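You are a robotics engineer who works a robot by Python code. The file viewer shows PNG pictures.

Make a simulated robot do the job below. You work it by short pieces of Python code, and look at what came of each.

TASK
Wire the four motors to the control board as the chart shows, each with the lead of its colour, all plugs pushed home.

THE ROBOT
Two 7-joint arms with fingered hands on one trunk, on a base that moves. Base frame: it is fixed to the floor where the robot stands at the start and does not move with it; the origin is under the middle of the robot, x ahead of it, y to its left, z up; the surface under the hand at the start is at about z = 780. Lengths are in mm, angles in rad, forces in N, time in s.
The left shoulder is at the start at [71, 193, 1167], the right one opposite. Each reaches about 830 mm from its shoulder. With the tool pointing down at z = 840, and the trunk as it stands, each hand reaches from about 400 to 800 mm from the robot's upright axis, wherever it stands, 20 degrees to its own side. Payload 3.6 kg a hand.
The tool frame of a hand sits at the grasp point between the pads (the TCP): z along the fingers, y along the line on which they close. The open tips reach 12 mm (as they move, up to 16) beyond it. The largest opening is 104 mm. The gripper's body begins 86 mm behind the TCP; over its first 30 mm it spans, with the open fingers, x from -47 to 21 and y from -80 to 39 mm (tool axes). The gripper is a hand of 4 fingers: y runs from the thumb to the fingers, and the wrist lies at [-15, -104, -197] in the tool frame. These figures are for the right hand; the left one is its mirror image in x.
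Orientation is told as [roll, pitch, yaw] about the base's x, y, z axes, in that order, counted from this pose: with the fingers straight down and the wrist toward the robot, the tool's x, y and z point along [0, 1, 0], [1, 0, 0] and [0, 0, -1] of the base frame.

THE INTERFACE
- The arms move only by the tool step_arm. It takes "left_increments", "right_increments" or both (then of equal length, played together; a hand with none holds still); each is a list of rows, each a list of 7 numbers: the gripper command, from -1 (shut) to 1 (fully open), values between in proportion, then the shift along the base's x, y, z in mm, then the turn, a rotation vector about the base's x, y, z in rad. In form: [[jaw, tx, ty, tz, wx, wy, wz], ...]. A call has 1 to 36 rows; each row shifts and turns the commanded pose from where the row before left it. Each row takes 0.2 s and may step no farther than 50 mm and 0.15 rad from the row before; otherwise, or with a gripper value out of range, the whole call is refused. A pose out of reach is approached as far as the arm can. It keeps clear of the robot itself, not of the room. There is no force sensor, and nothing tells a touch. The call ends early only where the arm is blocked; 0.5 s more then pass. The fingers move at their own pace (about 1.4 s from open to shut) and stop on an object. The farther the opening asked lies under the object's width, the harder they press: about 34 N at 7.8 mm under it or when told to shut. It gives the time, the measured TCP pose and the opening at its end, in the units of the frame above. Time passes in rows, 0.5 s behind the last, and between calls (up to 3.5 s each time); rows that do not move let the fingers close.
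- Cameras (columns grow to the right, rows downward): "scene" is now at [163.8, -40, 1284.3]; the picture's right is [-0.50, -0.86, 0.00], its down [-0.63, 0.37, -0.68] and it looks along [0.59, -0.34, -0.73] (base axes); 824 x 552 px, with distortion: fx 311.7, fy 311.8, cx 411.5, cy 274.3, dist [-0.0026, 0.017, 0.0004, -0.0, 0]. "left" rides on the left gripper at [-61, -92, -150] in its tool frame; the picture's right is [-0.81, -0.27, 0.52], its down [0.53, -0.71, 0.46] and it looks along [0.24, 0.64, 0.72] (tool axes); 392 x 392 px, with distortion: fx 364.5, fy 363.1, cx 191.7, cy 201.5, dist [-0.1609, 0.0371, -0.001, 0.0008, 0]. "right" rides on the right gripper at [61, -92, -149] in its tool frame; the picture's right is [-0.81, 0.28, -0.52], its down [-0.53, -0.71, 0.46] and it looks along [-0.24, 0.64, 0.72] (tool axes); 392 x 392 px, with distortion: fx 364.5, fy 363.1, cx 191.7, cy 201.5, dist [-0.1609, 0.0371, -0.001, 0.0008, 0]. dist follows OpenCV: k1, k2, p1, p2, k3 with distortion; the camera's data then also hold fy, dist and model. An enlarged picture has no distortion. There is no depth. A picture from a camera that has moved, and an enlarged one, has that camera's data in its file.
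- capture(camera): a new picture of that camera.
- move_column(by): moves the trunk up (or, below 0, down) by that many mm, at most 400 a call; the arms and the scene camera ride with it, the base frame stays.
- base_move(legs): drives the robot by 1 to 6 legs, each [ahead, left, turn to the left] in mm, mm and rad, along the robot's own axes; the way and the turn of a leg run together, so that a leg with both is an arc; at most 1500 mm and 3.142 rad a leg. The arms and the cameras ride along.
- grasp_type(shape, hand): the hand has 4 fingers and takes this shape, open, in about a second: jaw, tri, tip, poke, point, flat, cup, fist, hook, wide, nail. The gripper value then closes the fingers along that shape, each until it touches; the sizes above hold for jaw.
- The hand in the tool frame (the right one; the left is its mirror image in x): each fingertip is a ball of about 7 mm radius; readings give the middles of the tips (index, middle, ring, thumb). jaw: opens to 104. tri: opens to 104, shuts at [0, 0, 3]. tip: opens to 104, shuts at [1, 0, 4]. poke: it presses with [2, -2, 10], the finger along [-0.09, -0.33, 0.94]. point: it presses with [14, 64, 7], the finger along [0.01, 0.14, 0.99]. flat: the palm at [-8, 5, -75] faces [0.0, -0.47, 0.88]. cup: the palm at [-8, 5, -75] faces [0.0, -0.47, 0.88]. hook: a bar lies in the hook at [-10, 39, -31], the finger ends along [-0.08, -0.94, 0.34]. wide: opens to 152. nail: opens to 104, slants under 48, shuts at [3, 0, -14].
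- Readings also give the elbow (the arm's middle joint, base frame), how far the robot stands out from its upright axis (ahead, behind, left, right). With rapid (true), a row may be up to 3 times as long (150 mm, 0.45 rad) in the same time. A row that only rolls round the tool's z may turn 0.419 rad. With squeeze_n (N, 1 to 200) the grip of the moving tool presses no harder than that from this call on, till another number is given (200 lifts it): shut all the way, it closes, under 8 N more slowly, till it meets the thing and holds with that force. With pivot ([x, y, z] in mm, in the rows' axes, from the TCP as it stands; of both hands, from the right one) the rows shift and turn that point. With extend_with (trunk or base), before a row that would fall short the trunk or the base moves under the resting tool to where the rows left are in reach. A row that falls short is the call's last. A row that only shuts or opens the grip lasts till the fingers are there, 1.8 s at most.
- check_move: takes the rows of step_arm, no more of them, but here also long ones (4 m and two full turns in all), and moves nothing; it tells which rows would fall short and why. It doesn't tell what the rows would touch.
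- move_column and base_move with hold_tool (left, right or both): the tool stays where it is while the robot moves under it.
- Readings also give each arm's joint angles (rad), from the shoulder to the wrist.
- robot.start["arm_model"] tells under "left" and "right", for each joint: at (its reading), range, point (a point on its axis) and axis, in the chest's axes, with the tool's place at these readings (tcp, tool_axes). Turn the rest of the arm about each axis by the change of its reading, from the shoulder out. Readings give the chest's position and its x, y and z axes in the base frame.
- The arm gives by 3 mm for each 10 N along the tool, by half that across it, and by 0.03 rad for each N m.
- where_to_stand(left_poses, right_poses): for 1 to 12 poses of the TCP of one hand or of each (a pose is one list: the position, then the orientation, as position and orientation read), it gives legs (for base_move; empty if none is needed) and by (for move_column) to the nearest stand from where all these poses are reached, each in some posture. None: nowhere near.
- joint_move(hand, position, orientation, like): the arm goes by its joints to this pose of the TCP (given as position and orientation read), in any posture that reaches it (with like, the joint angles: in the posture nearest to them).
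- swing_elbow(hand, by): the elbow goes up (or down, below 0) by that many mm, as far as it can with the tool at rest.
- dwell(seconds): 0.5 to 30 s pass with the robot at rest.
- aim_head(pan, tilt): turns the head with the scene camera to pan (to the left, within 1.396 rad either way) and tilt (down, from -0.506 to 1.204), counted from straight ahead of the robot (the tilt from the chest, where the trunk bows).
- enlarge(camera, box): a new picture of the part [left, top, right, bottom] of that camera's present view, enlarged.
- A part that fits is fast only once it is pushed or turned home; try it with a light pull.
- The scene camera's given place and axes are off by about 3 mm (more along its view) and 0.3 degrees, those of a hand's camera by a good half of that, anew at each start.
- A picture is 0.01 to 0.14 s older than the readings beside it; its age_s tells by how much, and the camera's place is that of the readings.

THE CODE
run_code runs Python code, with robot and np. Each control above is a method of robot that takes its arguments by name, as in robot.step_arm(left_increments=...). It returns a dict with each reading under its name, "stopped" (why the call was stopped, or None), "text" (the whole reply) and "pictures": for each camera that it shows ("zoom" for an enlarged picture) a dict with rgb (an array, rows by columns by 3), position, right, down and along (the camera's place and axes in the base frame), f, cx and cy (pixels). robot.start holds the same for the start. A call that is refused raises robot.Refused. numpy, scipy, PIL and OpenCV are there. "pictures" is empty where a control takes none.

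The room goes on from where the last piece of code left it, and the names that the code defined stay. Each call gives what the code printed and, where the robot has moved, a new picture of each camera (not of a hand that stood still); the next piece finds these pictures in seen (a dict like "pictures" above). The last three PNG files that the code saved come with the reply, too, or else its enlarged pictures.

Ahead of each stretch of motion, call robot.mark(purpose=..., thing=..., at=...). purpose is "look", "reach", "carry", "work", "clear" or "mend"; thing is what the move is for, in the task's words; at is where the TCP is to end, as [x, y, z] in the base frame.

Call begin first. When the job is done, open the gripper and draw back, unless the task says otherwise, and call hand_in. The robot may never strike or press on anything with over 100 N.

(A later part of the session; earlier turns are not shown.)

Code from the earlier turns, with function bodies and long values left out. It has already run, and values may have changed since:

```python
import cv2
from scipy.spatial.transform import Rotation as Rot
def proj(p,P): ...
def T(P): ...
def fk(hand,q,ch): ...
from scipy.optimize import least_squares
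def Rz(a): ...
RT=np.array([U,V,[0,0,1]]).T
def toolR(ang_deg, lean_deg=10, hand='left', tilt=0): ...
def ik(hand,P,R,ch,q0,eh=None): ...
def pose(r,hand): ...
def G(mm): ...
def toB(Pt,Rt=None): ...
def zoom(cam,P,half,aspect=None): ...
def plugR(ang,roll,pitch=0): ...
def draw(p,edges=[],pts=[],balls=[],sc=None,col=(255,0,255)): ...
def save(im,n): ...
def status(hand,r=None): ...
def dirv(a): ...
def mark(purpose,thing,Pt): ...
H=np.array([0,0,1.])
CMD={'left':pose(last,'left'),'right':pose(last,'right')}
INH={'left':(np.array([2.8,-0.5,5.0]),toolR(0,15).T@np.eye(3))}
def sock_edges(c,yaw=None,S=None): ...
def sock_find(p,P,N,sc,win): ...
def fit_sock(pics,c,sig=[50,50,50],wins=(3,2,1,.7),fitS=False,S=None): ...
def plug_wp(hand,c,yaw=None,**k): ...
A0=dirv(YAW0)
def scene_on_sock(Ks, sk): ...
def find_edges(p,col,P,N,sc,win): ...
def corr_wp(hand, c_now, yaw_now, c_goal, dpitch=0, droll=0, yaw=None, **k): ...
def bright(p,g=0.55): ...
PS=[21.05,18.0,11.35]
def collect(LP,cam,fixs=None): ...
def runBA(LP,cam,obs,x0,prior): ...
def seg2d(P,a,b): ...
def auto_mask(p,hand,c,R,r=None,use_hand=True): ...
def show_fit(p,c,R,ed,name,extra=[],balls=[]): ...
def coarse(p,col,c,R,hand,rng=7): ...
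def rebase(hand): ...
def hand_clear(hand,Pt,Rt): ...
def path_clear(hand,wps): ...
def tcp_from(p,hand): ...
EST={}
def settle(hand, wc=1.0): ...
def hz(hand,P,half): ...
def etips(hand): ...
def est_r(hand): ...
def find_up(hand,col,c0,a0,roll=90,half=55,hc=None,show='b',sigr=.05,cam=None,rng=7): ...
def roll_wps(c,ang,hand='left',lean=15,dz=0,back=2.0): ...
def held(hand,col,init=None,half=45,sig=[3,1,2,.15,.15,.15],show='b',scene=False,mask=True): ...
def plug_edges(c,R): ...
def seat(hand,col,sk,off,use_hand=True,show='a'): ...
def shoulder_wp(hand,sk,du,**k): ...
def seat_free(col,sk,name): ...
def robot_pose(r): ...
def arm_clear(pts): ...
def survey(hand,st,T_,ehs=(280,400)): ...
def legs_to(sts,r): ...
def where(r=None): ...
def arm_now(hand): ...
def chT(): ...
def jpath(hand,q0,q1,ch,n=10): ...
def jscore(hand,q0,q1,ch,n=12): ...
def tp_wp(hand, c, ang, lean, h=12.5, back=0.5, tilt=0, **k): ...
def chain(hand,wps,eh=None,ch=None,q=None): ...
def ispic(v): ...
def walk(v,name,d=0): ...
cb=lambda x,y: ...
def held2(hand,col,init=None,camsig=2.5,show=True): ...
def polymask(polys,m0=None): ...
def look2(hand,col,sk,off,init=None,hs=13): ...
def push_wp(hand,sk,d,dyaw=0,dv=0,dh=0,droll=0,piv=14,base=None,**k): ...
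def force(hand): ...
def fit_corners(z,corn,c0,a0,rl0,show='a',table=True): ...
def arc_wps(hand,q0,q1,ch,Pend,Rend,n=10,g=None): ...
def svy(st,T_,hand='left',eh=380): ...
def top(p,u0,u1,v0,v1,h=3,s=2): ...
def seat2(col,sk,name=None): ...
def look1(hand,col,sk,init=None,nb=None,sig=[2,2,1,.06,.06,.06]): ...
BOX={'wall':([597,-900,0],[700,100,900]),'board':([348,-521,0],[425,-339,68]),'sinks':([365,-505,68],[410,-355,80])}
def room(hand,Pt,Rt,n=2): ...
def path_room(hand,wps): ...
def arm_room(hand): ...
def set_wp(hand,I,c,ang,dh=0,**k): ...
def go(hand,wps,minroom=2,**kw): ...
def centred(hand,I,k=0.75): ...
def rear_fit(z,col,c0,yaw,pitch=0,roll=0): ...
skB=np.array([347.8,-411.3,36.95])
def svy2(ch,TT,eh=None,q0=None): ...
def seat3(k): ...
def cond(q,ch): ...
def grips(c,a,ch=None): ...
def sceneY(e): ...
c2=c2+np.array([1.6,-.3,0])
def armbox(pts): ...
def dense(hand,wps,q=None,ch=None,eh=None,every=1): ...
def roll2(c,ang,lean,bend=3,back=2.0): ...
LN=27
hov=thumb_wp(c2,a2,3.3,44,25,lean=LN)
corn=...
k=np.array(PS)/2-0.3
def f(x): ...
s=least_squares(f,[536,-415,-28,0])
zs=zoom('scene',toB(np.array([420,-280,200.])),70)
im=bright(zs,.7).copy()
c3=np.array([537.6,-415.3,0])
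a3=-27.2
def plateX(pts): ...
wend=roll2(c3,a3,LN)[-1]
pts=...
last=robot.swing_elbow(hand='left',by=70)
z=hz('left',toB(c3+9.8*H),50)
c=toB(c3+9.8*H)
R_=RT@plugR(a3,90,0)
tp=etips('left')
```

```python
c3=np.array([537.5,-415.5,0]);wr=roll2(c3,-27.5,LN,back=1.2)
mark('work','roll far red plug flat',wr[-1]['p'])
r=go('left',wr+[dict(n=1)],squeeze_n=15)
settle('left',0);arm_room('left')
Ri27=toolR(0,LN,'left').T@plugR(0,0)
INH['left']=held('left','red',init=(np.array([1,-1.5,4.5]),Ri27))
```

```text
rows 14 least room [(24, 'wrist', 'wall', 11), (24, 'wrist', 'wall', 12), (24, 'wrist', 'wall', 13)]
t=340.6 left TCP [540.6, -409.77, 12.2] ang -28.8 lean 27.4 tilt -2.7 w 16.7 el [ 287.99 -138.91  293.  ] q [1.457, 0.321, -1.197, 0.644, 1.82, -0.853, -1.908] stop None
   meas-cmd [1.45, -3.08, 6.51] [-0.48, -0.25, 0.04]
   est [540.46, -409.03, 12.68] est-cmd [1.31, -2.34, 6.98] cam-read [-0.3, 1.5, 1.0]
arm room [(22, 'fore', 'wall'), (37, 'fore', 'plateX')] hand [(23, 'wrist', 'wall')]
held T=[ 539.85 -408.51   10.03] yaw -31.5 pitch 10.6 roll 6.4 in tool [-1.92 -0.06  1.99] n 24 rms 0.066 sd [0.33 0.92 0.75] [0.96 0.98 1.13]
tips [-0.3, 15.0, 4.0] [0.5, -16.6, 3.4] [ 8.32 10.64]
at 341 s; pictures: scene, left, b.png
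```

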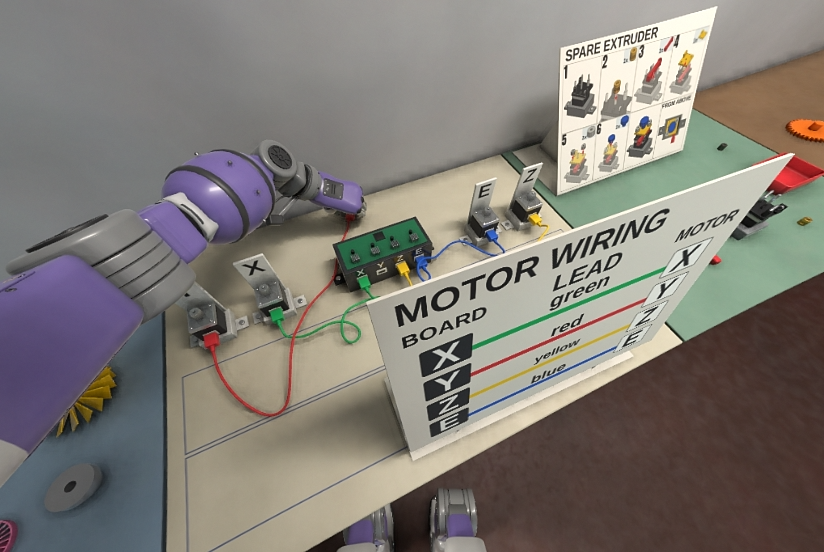

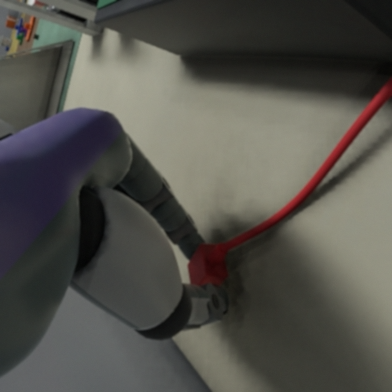

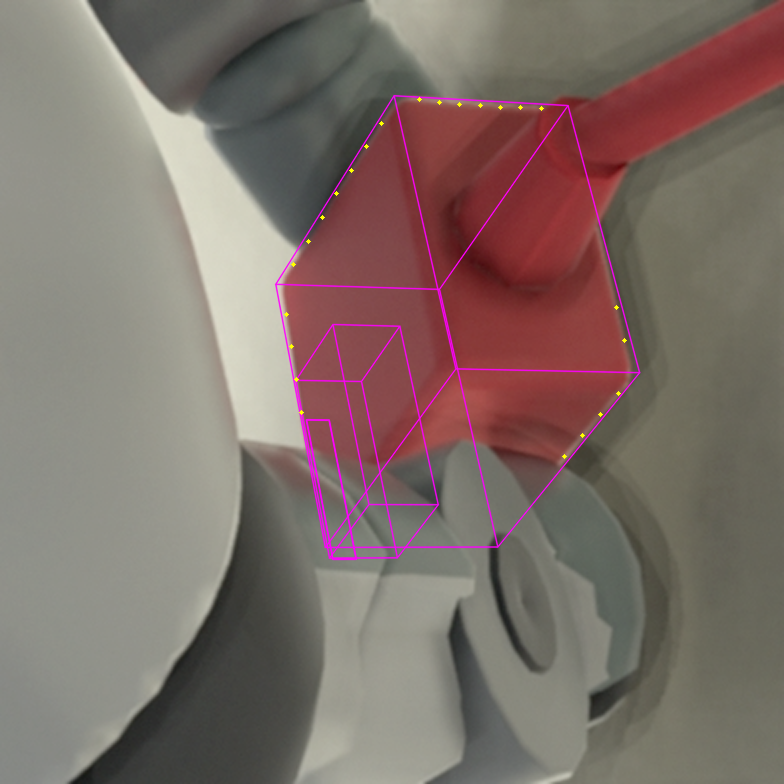

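```python
mark('reach','red lead, far plug',T(CMD['left'][0])+4.5*H)
r=go('left',[dict(d=np.array([0.3,-0.8,5.0]),g=G(13),n=1),dict(n=3)],squeeze_n=18)
settle('left',0);INH['left']=held('left','red')
```

```text
rows 4 least room [(23, 'wrist', 'wall', 0), (23, 'wrist', 'wall', 1), (23, 'wrist', 'wall', 2)]
t=342.2 left TCP [540.74, -410.26, 12.6] ang -29.1 lean 27.1 tilt -2.9 w 15.5 el [ 287.99 -138.91  293.  ] q [1.461, 0.323, -1.199, 0.648, 1.813, -0.855, -1.897] stop None
   meas-cmd [1.29, -2.77, 1.91] [-0.14, -0.1, -0.12]
   est [540.13, -409.43, 13.66] est-cmd [0.68, -1.94, 2.97] cam-read [-1.2, 1.7, 2.1]
held T=[ 538.48 -408.7    11.59] yaw -29.2 pitch 11.4 roll 8.1 in tool [-2.55  0.22  1.01] n 22 rms 0.092 sd [0.34 1.02 0.81] [0.93 1.   1.2 ]
tips [-0.7, 13.5, 3.7] [-0.2, -13.6, 1.7] [ 9.39 12.73]
at 342 s; pictures: scene, b.png
```

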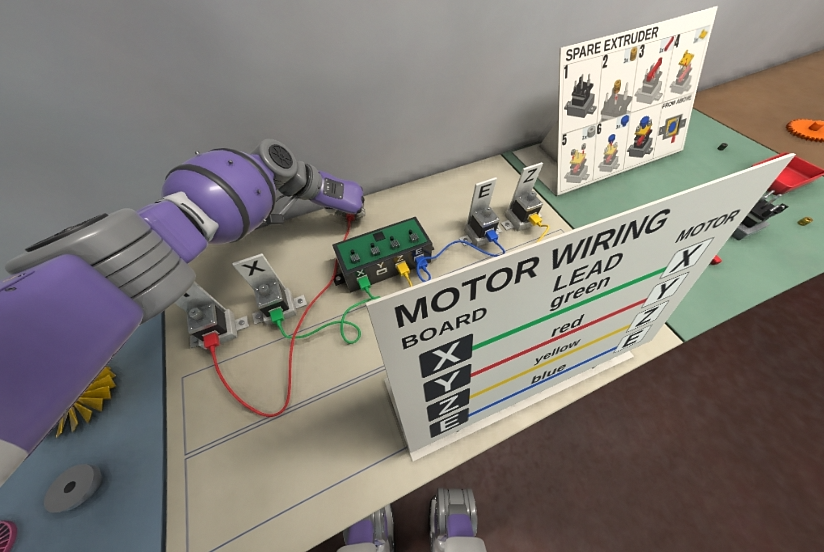

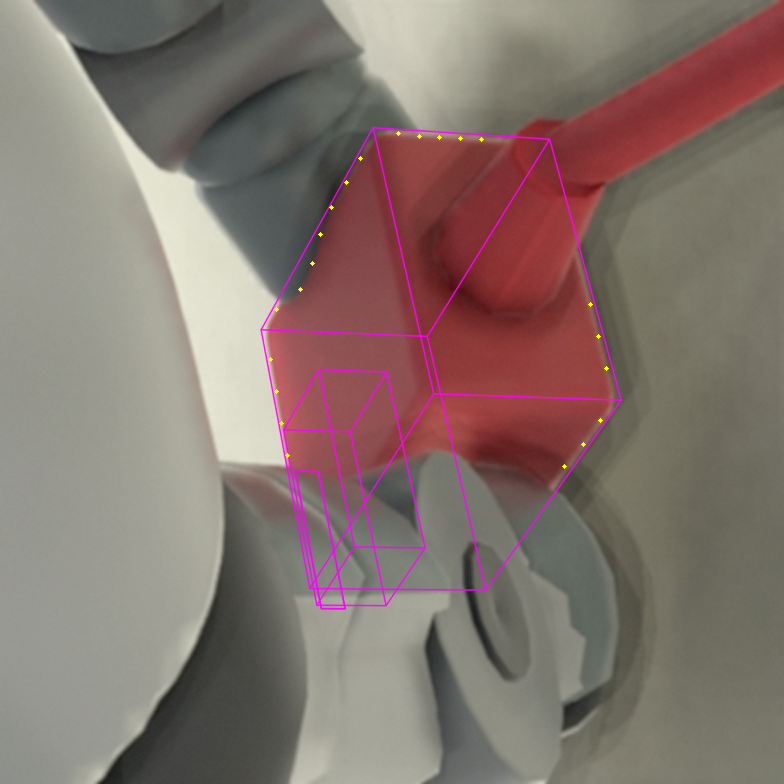

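```python
for u in (500,460,420,380,340,300):
    best=[]
    for v in (-340,-320,-305,-290,-275):
        for h in (45,55,65,75,90):
            for ang in (-30,-15,0):
                for tilt in (5,15,25):
                    m=room('left',np.array([u,v,h],float),toolR(ang,27,'left',tilt),1)[0]
                    mb=np.linalg.norm(np.array([u,v,h-4])-np.clip(np.array([u,v,h-4]),*BOX['board']))-22
                    if min(m[0],mb)>=16: best.append((h,-min(m[0],round(mb)),v,ang,tilt,m[1],m[2]))
    best.sort();print(u,best[:4])
```

```text
500 [(45, -36, -340, 0, 15, 'cam', 'plateX'), (45, -35, -340, 0, 25, 'ix3', 'board'), (45, -35, -320, 0, 25, 'ix3', 'board'), (45, -34, -305, 0, 25, 'cam', 'plateX')]
460 [(55, -18, -290, -30, 15, 'ix2', 'board'), (55, -18, -275, 0, 25, 'ix2', 'board'), (55, -16, -275, -15, 25, 'bulb', 'plateX'), (65, -24, -290, -30, 15, 'palm3', 'plateX')]
420 [(75, -17, -290, 0, 25, 'ix2', 'sinks'), (75, -16, -290, -15, 25, 'bulb', 'plateX'), (90, -27, -290, 0, 25, 'ix1', 'board'), (90, -23, -290, -15, 25, 'bulb', 'plateX')]
380 [(45, -16, -275, -15, 25, 'c2', 'board'), (55, -17, -275, -15, 25, 'th1', 'plateX'), (65, -20, -290, 0, 5, 'ix1', 'board'), (65, -17, -290, -30, 25, 'ix2', 'board')]
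340 [(45, -25, -290, -30, 15, 'c2', 'board'), (45, -24, -290, -15, 5, 'th2', 'motorX'), (45, -22, -290, 0, 5, 'ix2', 'board'), (45, -21, -290, -30, 25, 'c2', 'board')]
300 [(45, -47, -290, -30, 15, 'th1', 'motorX'), (45, -47, -290, -30, 25, 'th1', 'motorX'), (45, -47, -290, -15, 5, 'th1', 'motorX'), (45, -47, -290, -15, 15, 'c2', 'board')]
at 342 s; pictures: none, as the robot has not moved
```

```python
carF=[dict(p=np.array([533,-402,30.]),R=toolR(-27,27,'left',7),n=2),dict(p=np.array([505,-340,55.]),R=toolR(-16,27,'left',16),n=3),dict(p=np.array([462,-297,76.]),R=toolR(-12,27,'left',22),n=3),dict(p=np.array([420,-290,87.]),R=toolR(-8,27,'left',22),n=2),dict(p=np.array([380,-289,80.]),R=toolR(-8,27,'left',14),n=2),dict(p=np.array([332,-292,64.]),R=toolR(-10,28,'left',7),n=2)]
q=dense('left',carF)
mark('carry','red lead, plug to board Y',skB-A0*36)
r=go('left',carF+[dict(n=1)],minroom=12,squeeze_n=18)
settle('left',1);arm_room('left');INH['left']=held('left','red')
```

```text
0 [ 536. -405.   20.] e 0.0 [ 1.47  0.37 -1.25  0.76  1.75 -0.83 -1.78] el 297 (22, 'fore', 'wall') [(30, 'wrist', 'wall')]
1 [ 533. -402.   30.] e 0.0 [ 1.49  0.41 -1.29  0.87  1.69 -0.82 -1.67] el 303 (29, 'fore', 'wall') [(37, 'wrist', 'wall')]
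2 [ 524. -381.   38.] e 0.0 [ 1.5   0.52 -1.36  1.08  1.54 -0.78 -1.4 ] el 311 (48, 'fore', 'wall') [(31, 'cam', 'plateX')]
3 [ 514. -361.   47.] e 0.0 [ 1.52  0.61 -1.4   1.25  1.39 -0.78 -1.17] el 319 (59, 'fore', 'plateX') [(23, 'cam', 'plateX')]
4 [ 505. -340.   55.] e 0.0 [ 1.53  0.67 -1.42  1.39  1.24 -0.81 -0.96] el 326 (64, 'fore', 'plateX') [(24, 'cam', 'plateX')]
5 [ 491. -326.   62.] e 0.0 [ 1.53  0.73 -1.44  1.5   1.16 -0.86 -0.85] el 331 (67, 'fore', 'plateX') [(30, 'cam', 'plateX')]
6 [ 476. -311.   69.] e 0.0 [ 1.54  0.78 -1.44  1.61  1.09 -0.91 -0.75] el 335 (72, 'fore', 'plateX') [(24, 'ix2', 'board')]
7 [ 462. -297.   76.] e 0.0 [ 1.54  0.82 -1.45  1.71  1.03 -0.97 -0.66] el 340 (78, 'fore', 'plateX') [(22, 'ix2', 'board')]
8 [ 441. -294.   82.] e 0.0 [ 1.53  0.85 -1.45  1.81  0.96 -1.01 -0.54] el 340 (85, 'fore', 'plateX') [(21, 'ix1', 'board')]
9 [ 420. -290.   87.] e 0.0 [ 1.52  0.88 -1.44  1.91  0.91 -1.06 -0.44] el 340 (94, 'fore', 'plateX') [(20, 'bulb', 'plateX')]
10 [ 400. -290.   84.] e 0.0 [ 1.47  0.93 -1.43  1.99  0.87 -1.   -0.38] el 337 (92, 'fore', 'plateX') [(17, 'bulb', 'plateX')]
11 [ 380. -289.   80.] e 0.0 [ 1.42  0.98 -1.42  2.06  0.82 -0.93 -0.32] el 334 (93, 'fore', 'plateX') [(23, 'bulb', 'plateX')]
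12 [ 356. -291.   72.] e 0.0 [ 1.35  1.02 -1.42  2.13  0.73 -0.86 -0.27] el 329 (95, 'fore', 'plateX') [(22, 'ix1', 'board')]
13 [ 332. -292.   64.] e 0.0 [ 1.27  1.05 -1.42  2.19  0.63 -0.79 -0.21] el 323 (100, 'fore', 'plateX') [(30, 'ix1', 'board')]
rows 15 least room [(17, 'bulb', 'plateX', 10), (20, 'bulb', 'plateX', 9), (21, 'ix1', 'board', 8)]
t=345.6 left TCP [332.43, -292.17, 64.2] ang -13.9 lean 27.7 tilt -7.3 w 14.0 el [246.48  78.52 336.1 ] q [1.403, 1.059, -1.569, 2.19, 0.607, -0.754, -0.136] stop None
   meas-cmd [0.43, -0.17, 0.2] [0.28, -0.01, -0.08]
   est [332.61, -292.24, 64.1] est-cmd [0.61, -0.24, 0.1] cam-read [1.0, -0.4, -0.1]
arm room [(105, 'fore', 'plateX'), (120, 'fore', 'plateY')] hand [(29, 'ix1', 'board')]
held T=[ 331.33 -290.87   62.04] yaw -9.6 pitch 10.1 roll 11.2 in tool [-2.35 -0.86  1.22] n 22 rms 0.069 sd [0.63 0.78 0.82] [1.06 0.94 1.14]
tips [0.4, 13.8, 4.1] [0.2, -16.6, 3.2] [58.98 63.45]
at 346 s; pictures: scene, left, b.png
```

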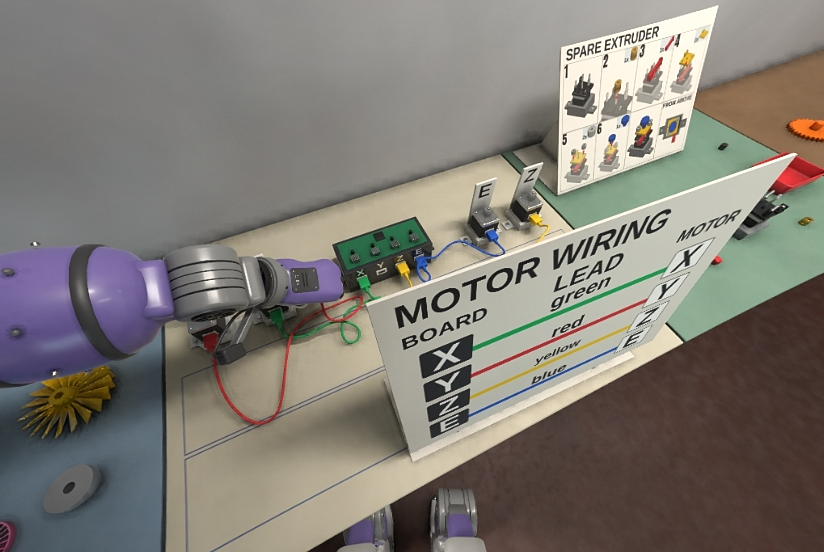

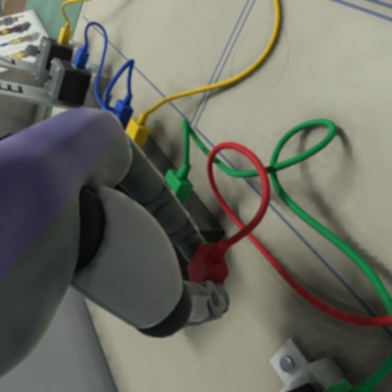

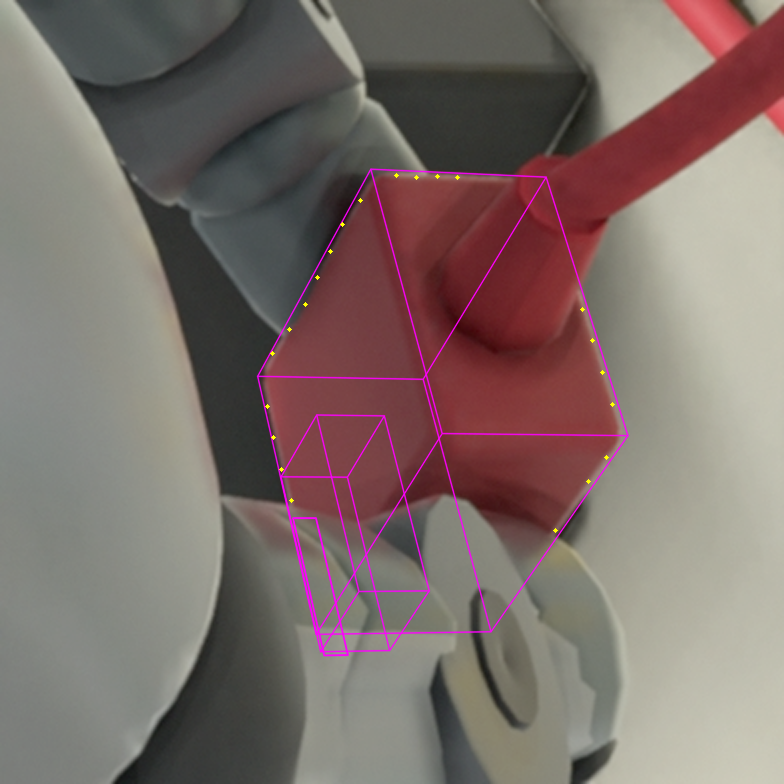

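```python
zs=zoom('scene',toB(np.array([300,-310,30.])),36);save(bright(zs,.6),'a')
zz=robot.enlarge(camera='left',box=[140,90,360,310])['pictures']['zoom'];save(cv2.resize(bright(zz,.7),None,fx=2,fy=2,interpolation=cv2.INTER_CUBIC),'b')
ps=robot.capture(camera='scene')['pictures']['scene'];ph=robot.capture(camera='left')['pictures']['left']
```

```text
at 346 s; pictures: a.png, b.png
```

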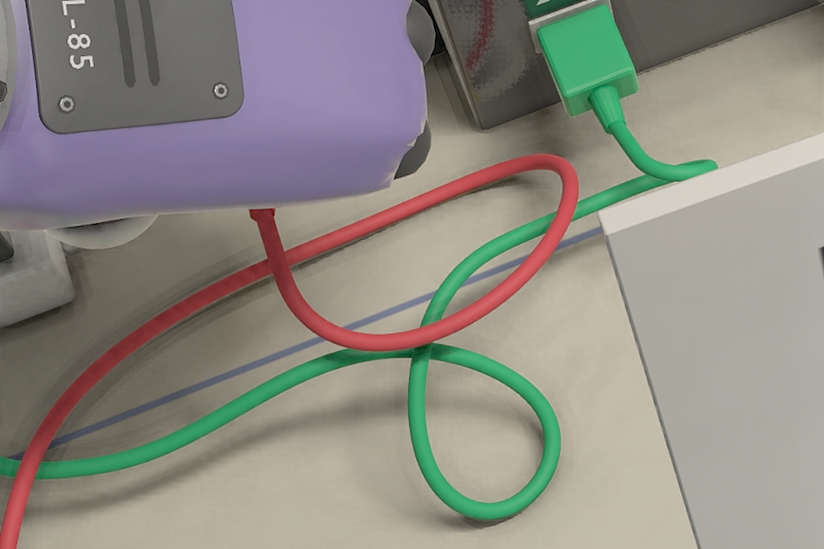

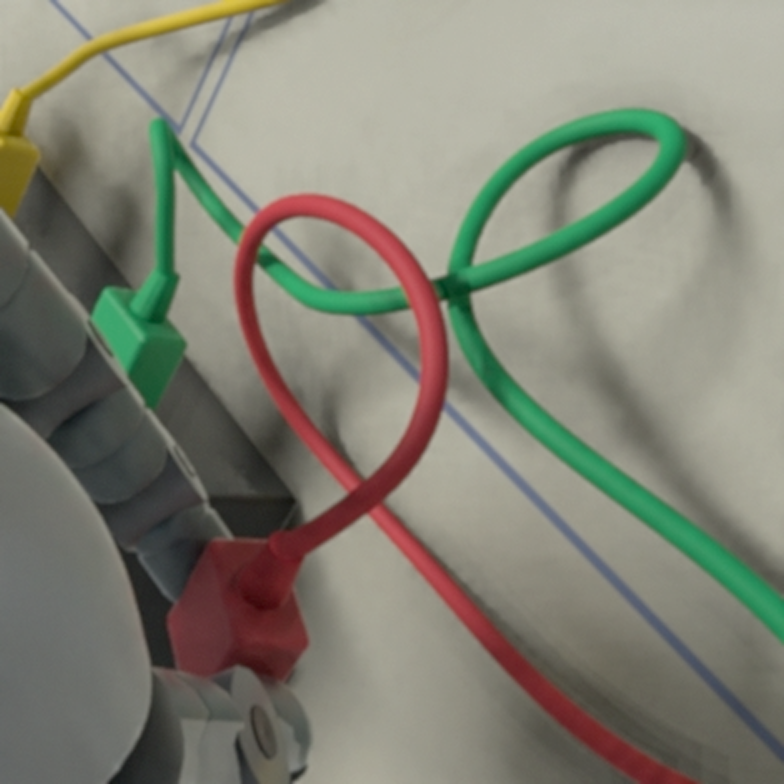

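```python
w36=plug_wp('left',skB-A0*36);print(w36['p'],room('left',w36['p'],w36['R'],3));w12=plug_wp('left',skB-A0*11.7);print(room('left',w12['p'],w12['R'],3))
c2_=[dict(p=np.array([290,-305,74.]),R=toolR(-9,29,'left',5),n=2),dict(p=np.array([288,-360,76.]),R=toolR(-6,31,'left',2),n=3),plug_wp('left',skB-A0*44+np.array([0,4,24]),n=3)]
q=dense('left',c2_+[dict(w36,n=2),dict(w12,n=2)]);print(cond(q,chT()))
r=go('left',c2_+[dict(n=1)],minroom=12,squeeze_n=18)
settle('left',1);arm_room('left');INH['left']=held('left','red')
zs=zoom('scene',toB(np.array([310,-370,30.])),36);save(bright(zs,.6),'a')
```

```text
[ 312.91 -411.65   39.41] [(32, 'th1', 'board'), (35, 'ix1', 'board'), (38, 'c2', 'board')]
[(7, 'th1', 'board'), (11, 'ix1', 'board'), (18, 'c1', 'board')]
0 [ 311. -299.   69.] e 0.0 [ 1.36  1.06 -1.55  2.26  0.51 -0.8  -0.05] el 331 (119, 'fore', 'plateX') [(44, 'ix1', 'board')]
1 [ 290. -305.   74.] e 0.0 [ 1.32  1.04 -1.54  2.33  0.42 -0.86  0.02] el 324 (106, 'fore', 'chart') [(63, 'ix1', 'board')]
2 [ 289. -323.   75.] e 0.0 [ 1.3   0.98 -1.52  2.32  0.38 -0.9   0.07] el 312 (91, 'fore', 'chart') [(62, 'ix1', 'board')]
3 [ 289. -342.   75.] e 0.0 [ 1.29  0.92 -1.51  2.3   0.34 -0.94  0.11] el 301 (77, 'fore', 'chart') [(58, 'th1', 'board')]
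4 [ 288. -360.   76.] e 0.0 [ 1.28  0.86 -1.5   2.27  0.3  -0.97  0.14] el 290 (64, 'fore', 'chart') [(56, 'th1', 'board')]
5 [ 294. -376.   72.] e 0.0 [ 1.23  0.8  -1.48  2.24  0.19 -0.99  0.19] el 276 (54, 'fore', 'chart') [(50, 'th1', 'board')]
6 [ 299. -392.   68.] e 0.0 [ 1.19  0.75 -1.47  2.19  0.08 -1.01  0.24] el 261 (45, 'fore', 'chart') [(45, 'th1', 'board')]
7 [ 305. -408.   63.] e 0.0 [ 1.15  0.69 -1.46  2.14 -0.03 -1.02  0.29] el 247 (37, 'fore', 'chart') [(40, 'th1', 'board')]
8 [ 309. -410.   51.] e 0.0 [ 1.14  0.68 -1.46  2.1  -0.05 -0.98  0.3 ] el 243 (42, 'fore', 'chart') [(36, 'th1', 'board')]
9 [ 313. -412.   39.] e 0.0 [ 1.13  0.67 -1.47  2.05 -0.06 -0.95  0.3 ] el 239 (48, 'fore', 'chart') [(32, 'th1', 'board')]
10 [ 325. -412.   39.] e 0.0 [ 1.15  0.67 -1.46  2.02 -0.04 -0.92  0.3 ] el 243 (59, 'fore', 'chart') [(19, 'th1', 'board')]
11 [ 337. -412.   39.] e 0.0 [ 1.17  0.68 -1.46  2.   -0.01 -0.88  0.29] el 247 (70, 'fore', 'chart') [(7, 'th1', 'board')]
0.38246728406550135
rows 9 least room [(40, 'th1', 'board', 7), (40, 'th1', 'board', 8), (44, 'ix1', 'board', 0)]
t=347.7 left TCP [304.44, -406.66, 62.6] ang 3.4 lean 37.9 tilt 4.0 w 14.0 el [240.58  -5.65 247.3 ] q [1.15, 0.691, -1.457, 2.142, -0.028, -1.019, 0.284] stop None
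   meas-cmd [-0.46, 0.91, -0.81] [0.14, -0.06, -0.1]
   est [305.2, -407.13, 63.69] est-cmd [0.3, 0.44, 0.27] cam-read [1.8, -0.5, 2.4]
arm room [(42, 'fore', 'chart'), (128, 'fore', 'plateY')] hand [(40, 'th1', 'board')]
held T=[ 304.22 -406.48   61.26] yaw -1.0 pitch 2.7 roll 0.9 in tool [-2.23 -0.83  1.26] n 17 rms 0.035 sd [0.86 0.85 0.54] [1.55 0.8  2.25]
tips [0.4, 13.8, 4.1] [0.2, -16.6, 3.2] [61.7  60.11]
at 348 s; pictures: scene, left, b.png, a.png
```

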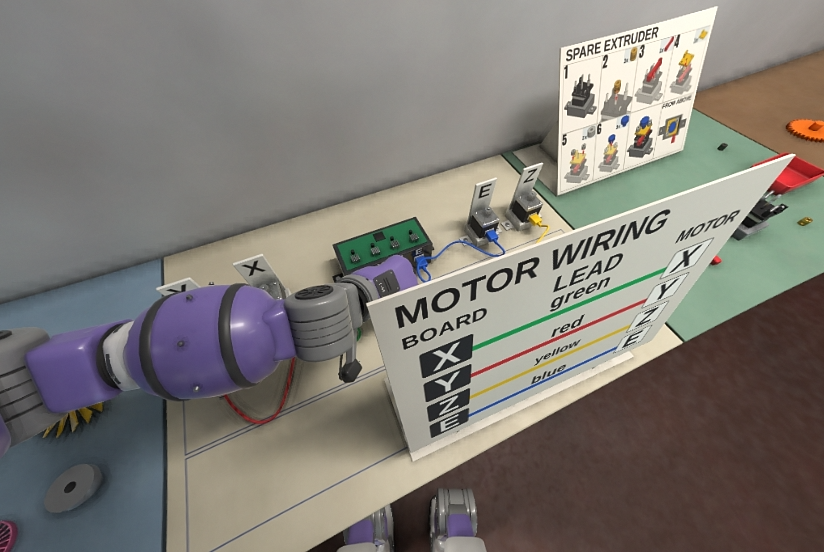

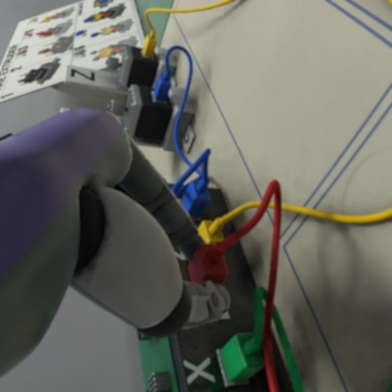

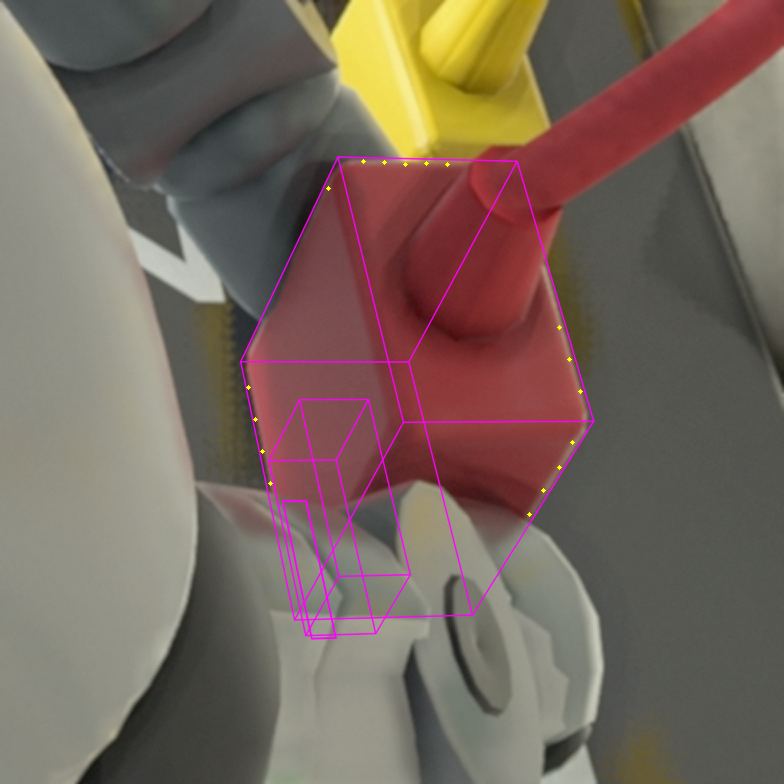

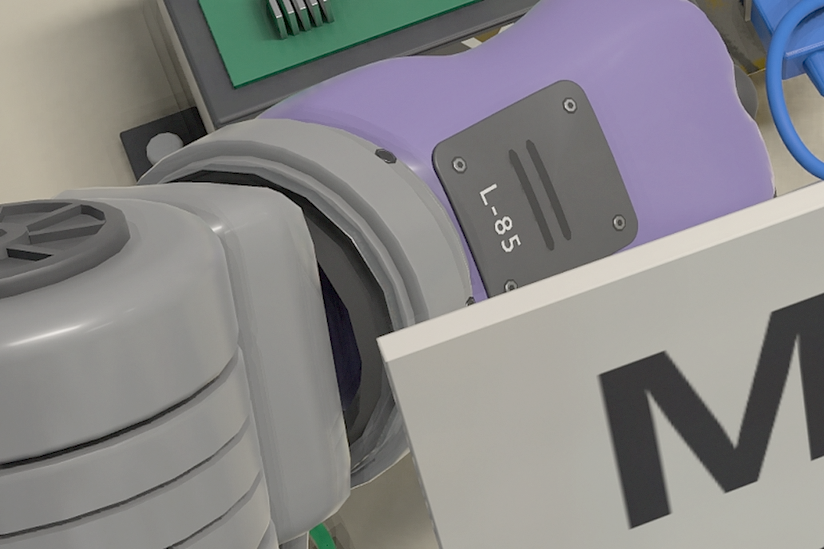

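```python
w=plug_wp('left',skB-A0*30,n=4)
mark('carry','red lead, plug to board Y',w['p'])
r=go('left',[dict(g=G(7),n=1),w,dict(n=2)],squeeze_n=27)
nbX=np.array([348.2,-371.4,37.2])
settle('left',1);INH['left']=look1('left','red',skB,sig=[2,2,1,.1,.1,.1]);cn,e=centred('left',INH['left'],0.8)
zz=hz('left',toB(nbX),40);s_=T(fit_sock([zz],toB(nbX),sig=[50,50,.001],wins=(3,2,1,.7)));save(draw(dict(zz,rgb=bright(zz,.7)),sock_edges(toB(s_))),'c')
```

```text
rows 7 least room [(26, 'th1', 'board', 4), (26, 'th1', 'board', 5), (26, 'th1', 'board', 6)]
t=349.4 left TCP [318.8, -412.8, 38.2] ang 4.7 lean 40.6 tilt 5.2 w 12.3 el [231.18  -8.53 233.  ] q [1.093, 0.667, -1.452, 2.035, -0.15, -0.932, 0.316] stop None
   meas-cmd [0.12, -1.17, -1.23] [-0.12, -0.02, -0.21]
   est [318.8, -412.31, 38.64] est-cmd [0.12, -0.68, -0.79] cam-read [0.1, 0.3, 0.1]
hand  T=[ 317.24 -411.47   36.28] yaw 1.7 pitch 0.9 roll -1.0 c-sk [-30.56  -0.17  -0.67] at socket height [-31.96   0.77   0.  ] in tool [-2.66 -1.05  0.71] rms 0.086 [0.8, 14.0, 4.6] [-0.3, -13.8, 3.1]
F about [0. 0. 0.]
centred [-1.96  0.03  2.51] [ 318.95 -412.62   35.47] [ 1.7   0.9  -0.98]
sock [ 348.42 -371.47   37.2 ] S [21.  14.4] n 13 rms 0.081 sd [0.1  0.06 0.  ]
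at 350 s; pictures: scene, left, a.png, b.png, c.png
```

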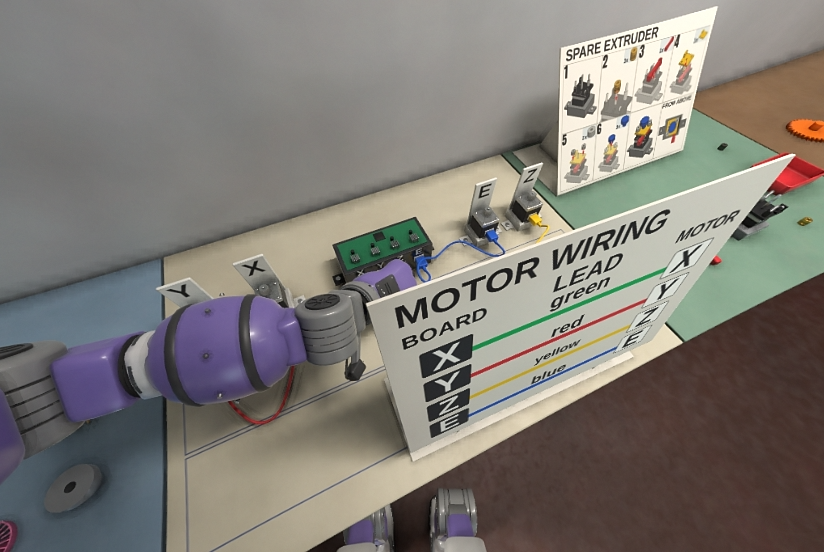

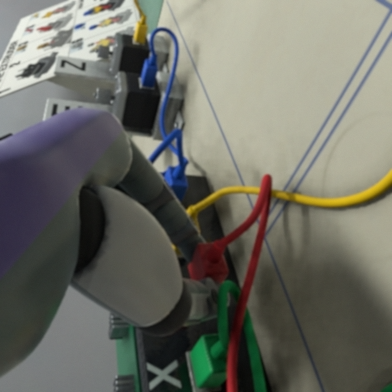

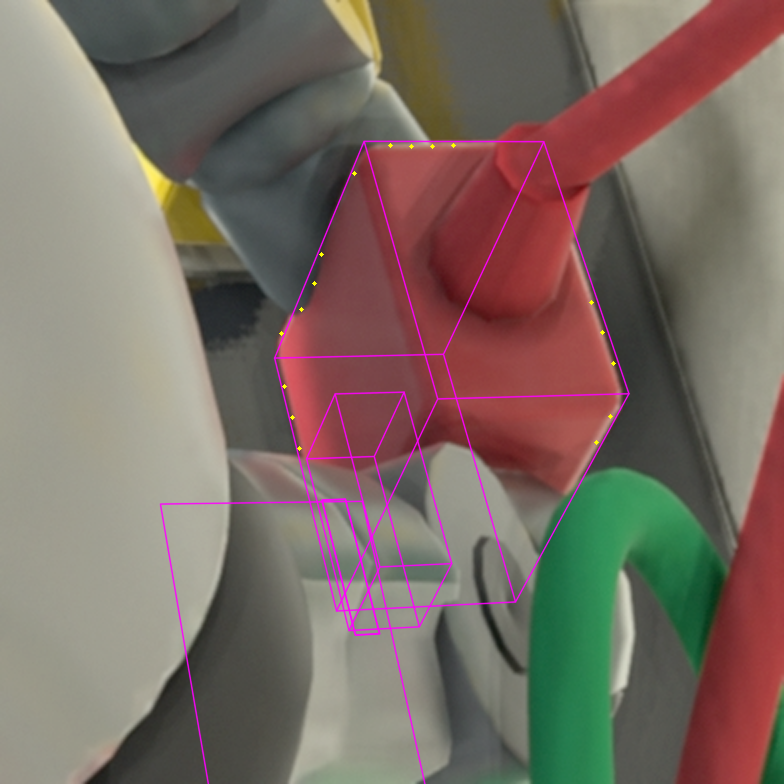

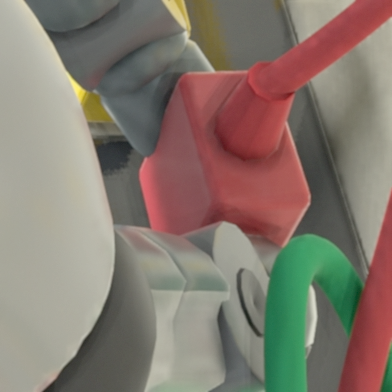

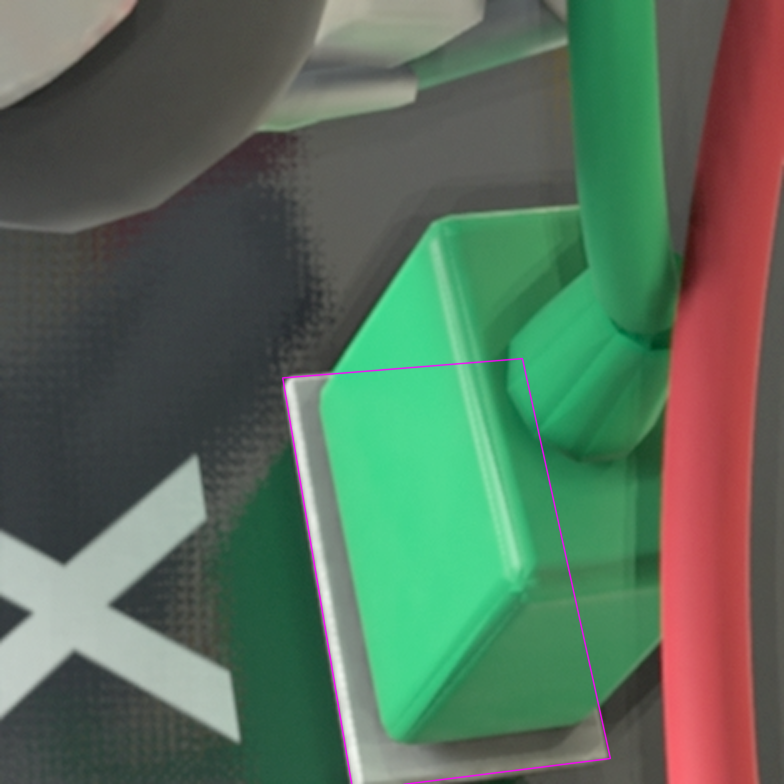

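```python
skB=np.array([348.1,-411.4,36.95])
w0=corr_wp('left',cn,e[0],skB-A0*23+np.array([0,0,-0.1]),dpitch=e[1],droll=e[2],n=2)
w1=push_wp('left',skB,10.5,dyaw=-2.5,dv=0.6,dh=-1.2,droll=0.5,base=w0,n=4)
mark('work','red plug into board Y',w1['p'])
r=go('left',[w0,dict(n=1),w1,dict(n=1)],minroom=-5,squeeze_n=27)
nbX=np.array([348.42,-371.47,37.2])
settle('left',0);I=look1('left','red',skB,nb=nbX,sig=[2,2,1,.1,.1,.1]);cn,e=centred('left',I,0.8)
```

```text
rows 8 least room [(8, 'th1', 'board', 6), (8, 'th1', 'board', 7), (10, 'th1', 'board', 5)]
t=351.8 left TCP [330.08, -409.66, 40.3] ang -1.1 lean 41.5 tilt 3.7 w 12.1 el [239.15  -4.16 247.4 ] q [1.154, 0.703, -1.478, 2.009, -0.072, -0.831, 0.243] stop None
   meas-cmd [-5.35, 0.38, 1.48] [0.01, 0.0, 0.06]
   est [330.15, -409.48, 39.96] est-cmd [-5.28, 0.56, 1.14] cam-read [0.1, 0.4, -0.7]
sock [ 348.17 -371.24   37.2 ] S [21.  14.4] n 19 rms 0.085 sd [0.09 0.05 0.  ]
hand  T=[ 327.22 -408.91   37.26] yaw -2.4 pitch -4.0 roll -2.0 c-sk [-20.64   2.27   0.31] at socket height [-20.03   1.79  -0.  ] in tool [-3.99 -0.52  0.02] rms 0.133 [-1.3, 12.6, 4.1] [-1.5, -13.5, 2.8]
F about [-26.   2.  -3.]
centred [-3.85 -0.3   0.38] [ 327.53 -409.16   37.1 ] [-2.38 -4.05 -2.04]
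at 352 s; pictures: scene, left, a.png, b.png
```

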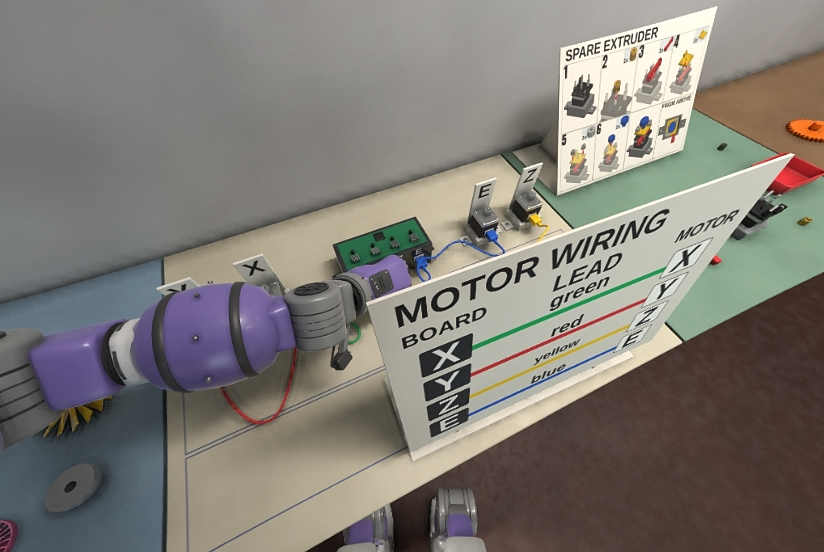

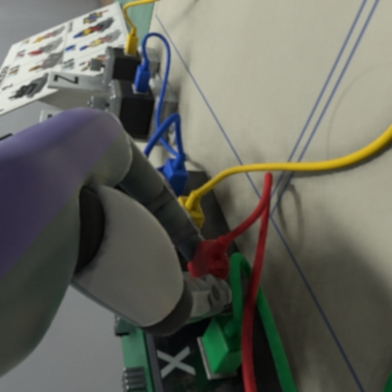

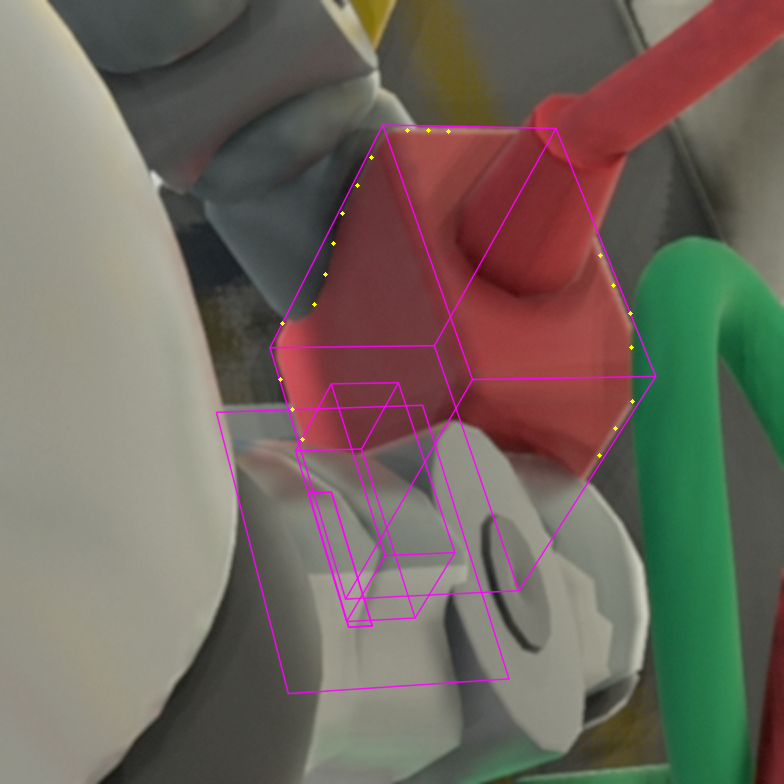

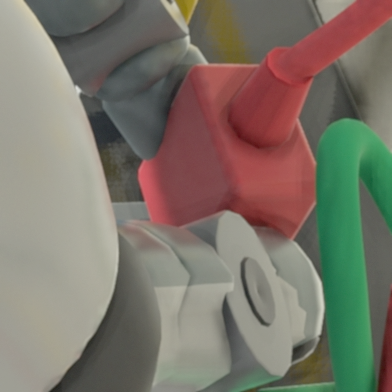

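```python
P,R=CMD['left'];Pt=T(P);Rt=RT.T@R;pv=Pt+Rt@np.array([-2.5,0,2.0]);dR=Rz(np.radians(1.5))@Rot.from_rotvec(np.array([0,1,0])*np.radians(3)).as_matrix()
w1=dict(p=pv+dR@(Pt-pv)+np.array([-6.0,-1.0,0.9]),R=dR@Rt,n=3)
mark('mend','red plug caught on the rim of board Y',w1['p'])
r=go('left',[w1,dict(n=1)],minroom=-5,squeeze_n=27)
settle('left',0);I=look1('left','red',skB,init=I,nb=nbX,sig=[2,2,1,.1,.1,.1]);cn,e=centred('left',I,0.8)
```

```text
rows 4 least room [(10, 'th1', 'board', 0), (12, 'th1', 'board', 1), (14, 'th1', 'board', 2)]
t=353.1 left TCP [329.63, -410.3, 38.2] ang 0.5 lean 38.6 tilt 3.8 w 12.9 el [240.36  -4.26 250.3 ] q [1.162, 0.696, -1.468, 2.012, -0.016, -0.855, 0.253] stop None
   meas-cmd [0.04, 0.72, -1.49] [0.12, -0.02, 0.19]
   est [330.02, -410.15, 38.72] est-cmd [0.43, 0.87, -0.96] cam-read [0.8, 0.3, 1.0]
sock [ 346.79 -370.54   37.2 ] S [21.  14.4] n 22 rms 0.083 sd [0.08 0.04 0.  ]
hand  T=[ 328.07 -408.77   36.64] yaw -1.3 pitch -2.7 roll -0.8 c-sk [-18.4    1.7   -0.31] at socket height [-18.95   2.12   0.  ] in tool [-2.81 -1.43  0.3 ] rms 0.080 [-1.1, 13.3, 4.2] [0.0, -15.1, 3.5]
F about [ 1.  6. -4.]
centred [-2.43 -0.85  1.27] [ 328.95 -409.43   36.16] [-1.28 -2.69 -0.8 ]
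at 353 s; pictures: scene, a.png, b.png
```

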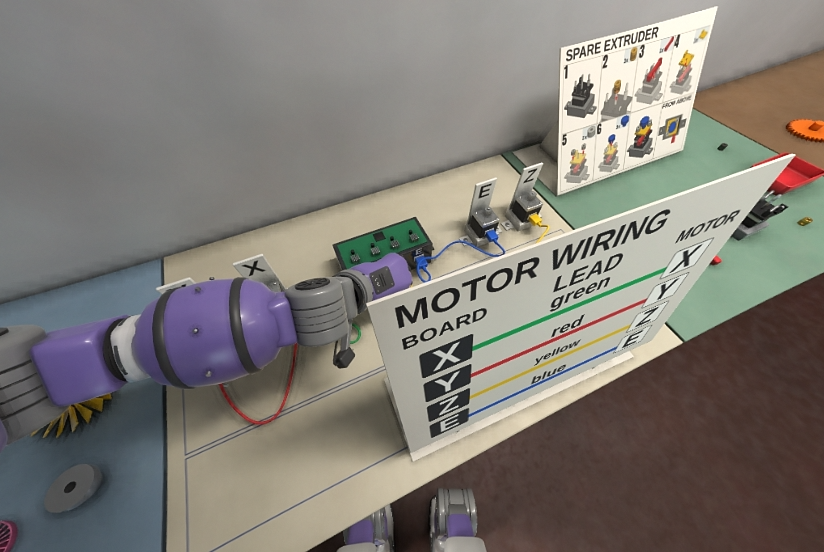

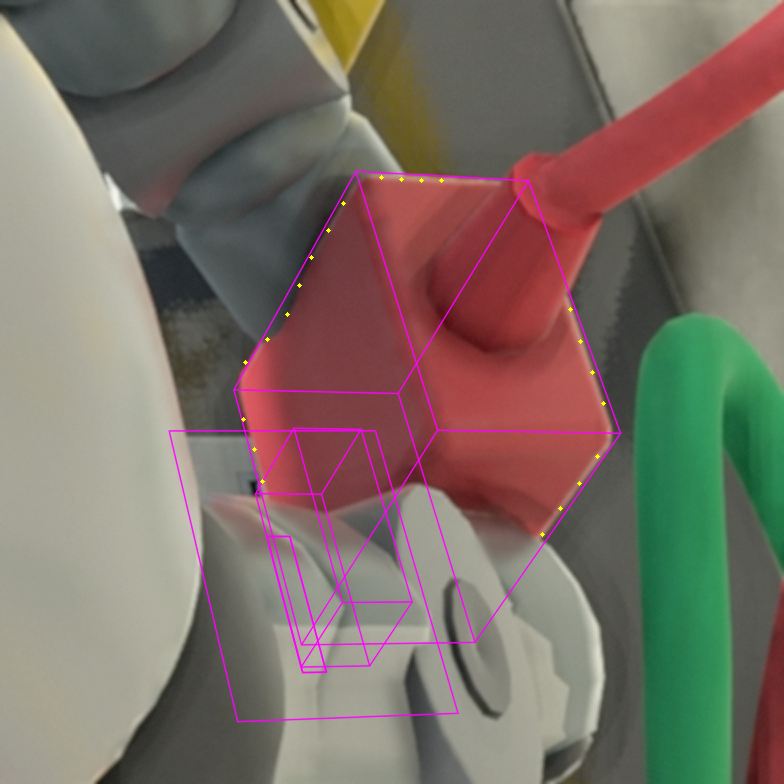

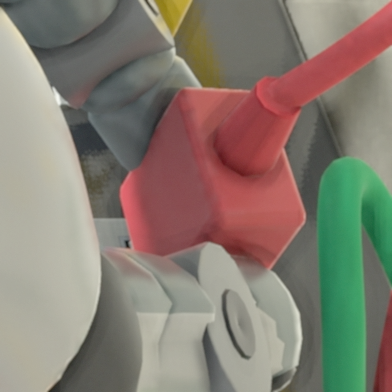

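```python
w1=push_wp('left',skB,9,dyaw=-2.5,dv=-0.3,dh=-0.4,droll=0.7,n=5)
mark('work','red plug into board Y',w1['p'])
r=go('left',[w1,dict(n=1)],minroom=-8,squeeze_n=27)
settle('left',0);I=look1('left','red',skB,init=I,nb=nbX,sig=[3,2,1,.1,.1,.1]);cn,e=centred('left',I,0.8)
```

```text
rows 6 least room [(4, 'th1', 'board', 4), (4, 'th1', 'board', 5), (6, 'th1', 'board', 3)]
t=354.9 left TCP [332.58, -410.86, 38.8] ang -2.7 lean 38.2 tilt 3.2 w 11.5 el [251.44  -5.96 261.4 ] q [1.213, 0.709, -1.503, 1.995, 0.045, -0.801, 0.222] stop None
   meas-cmd [-6.02, 0.38, -0.49] [0.08, 0.35, -0.02]
   est [332.5, -410.93, 39.78] est-cmd [-6.11, 0.32, 0.49] cam-read [-0.2, -0.1, 2.0]
sock [ 348.15 -371.42   37.2 ] S [21.  14.4] n 19 rms 0.075 sd [0.07 0.04 0.  ]
hand  T=[ 328.94 -409.16   37.17] yaw -1.8 pitch -4.0 roll -2.0 c-sk [-18.89   2.19   0.22] at socket height [-18.54   1.9   -0.  ] in tool [-4.47 -1.57 -0.3 ] rms 0.110 [-0.5, 11.5, 2.5] [-2.7, -14.1, 2.6]
F about [-32.   1.  -8.]
centred [-4.24 -1.19  0.32] [ 329.48 -409.61   36.84] [-1.79 -4.03 -1.97]
at 355 s; pictures: scene, left, a.png, b.png
```

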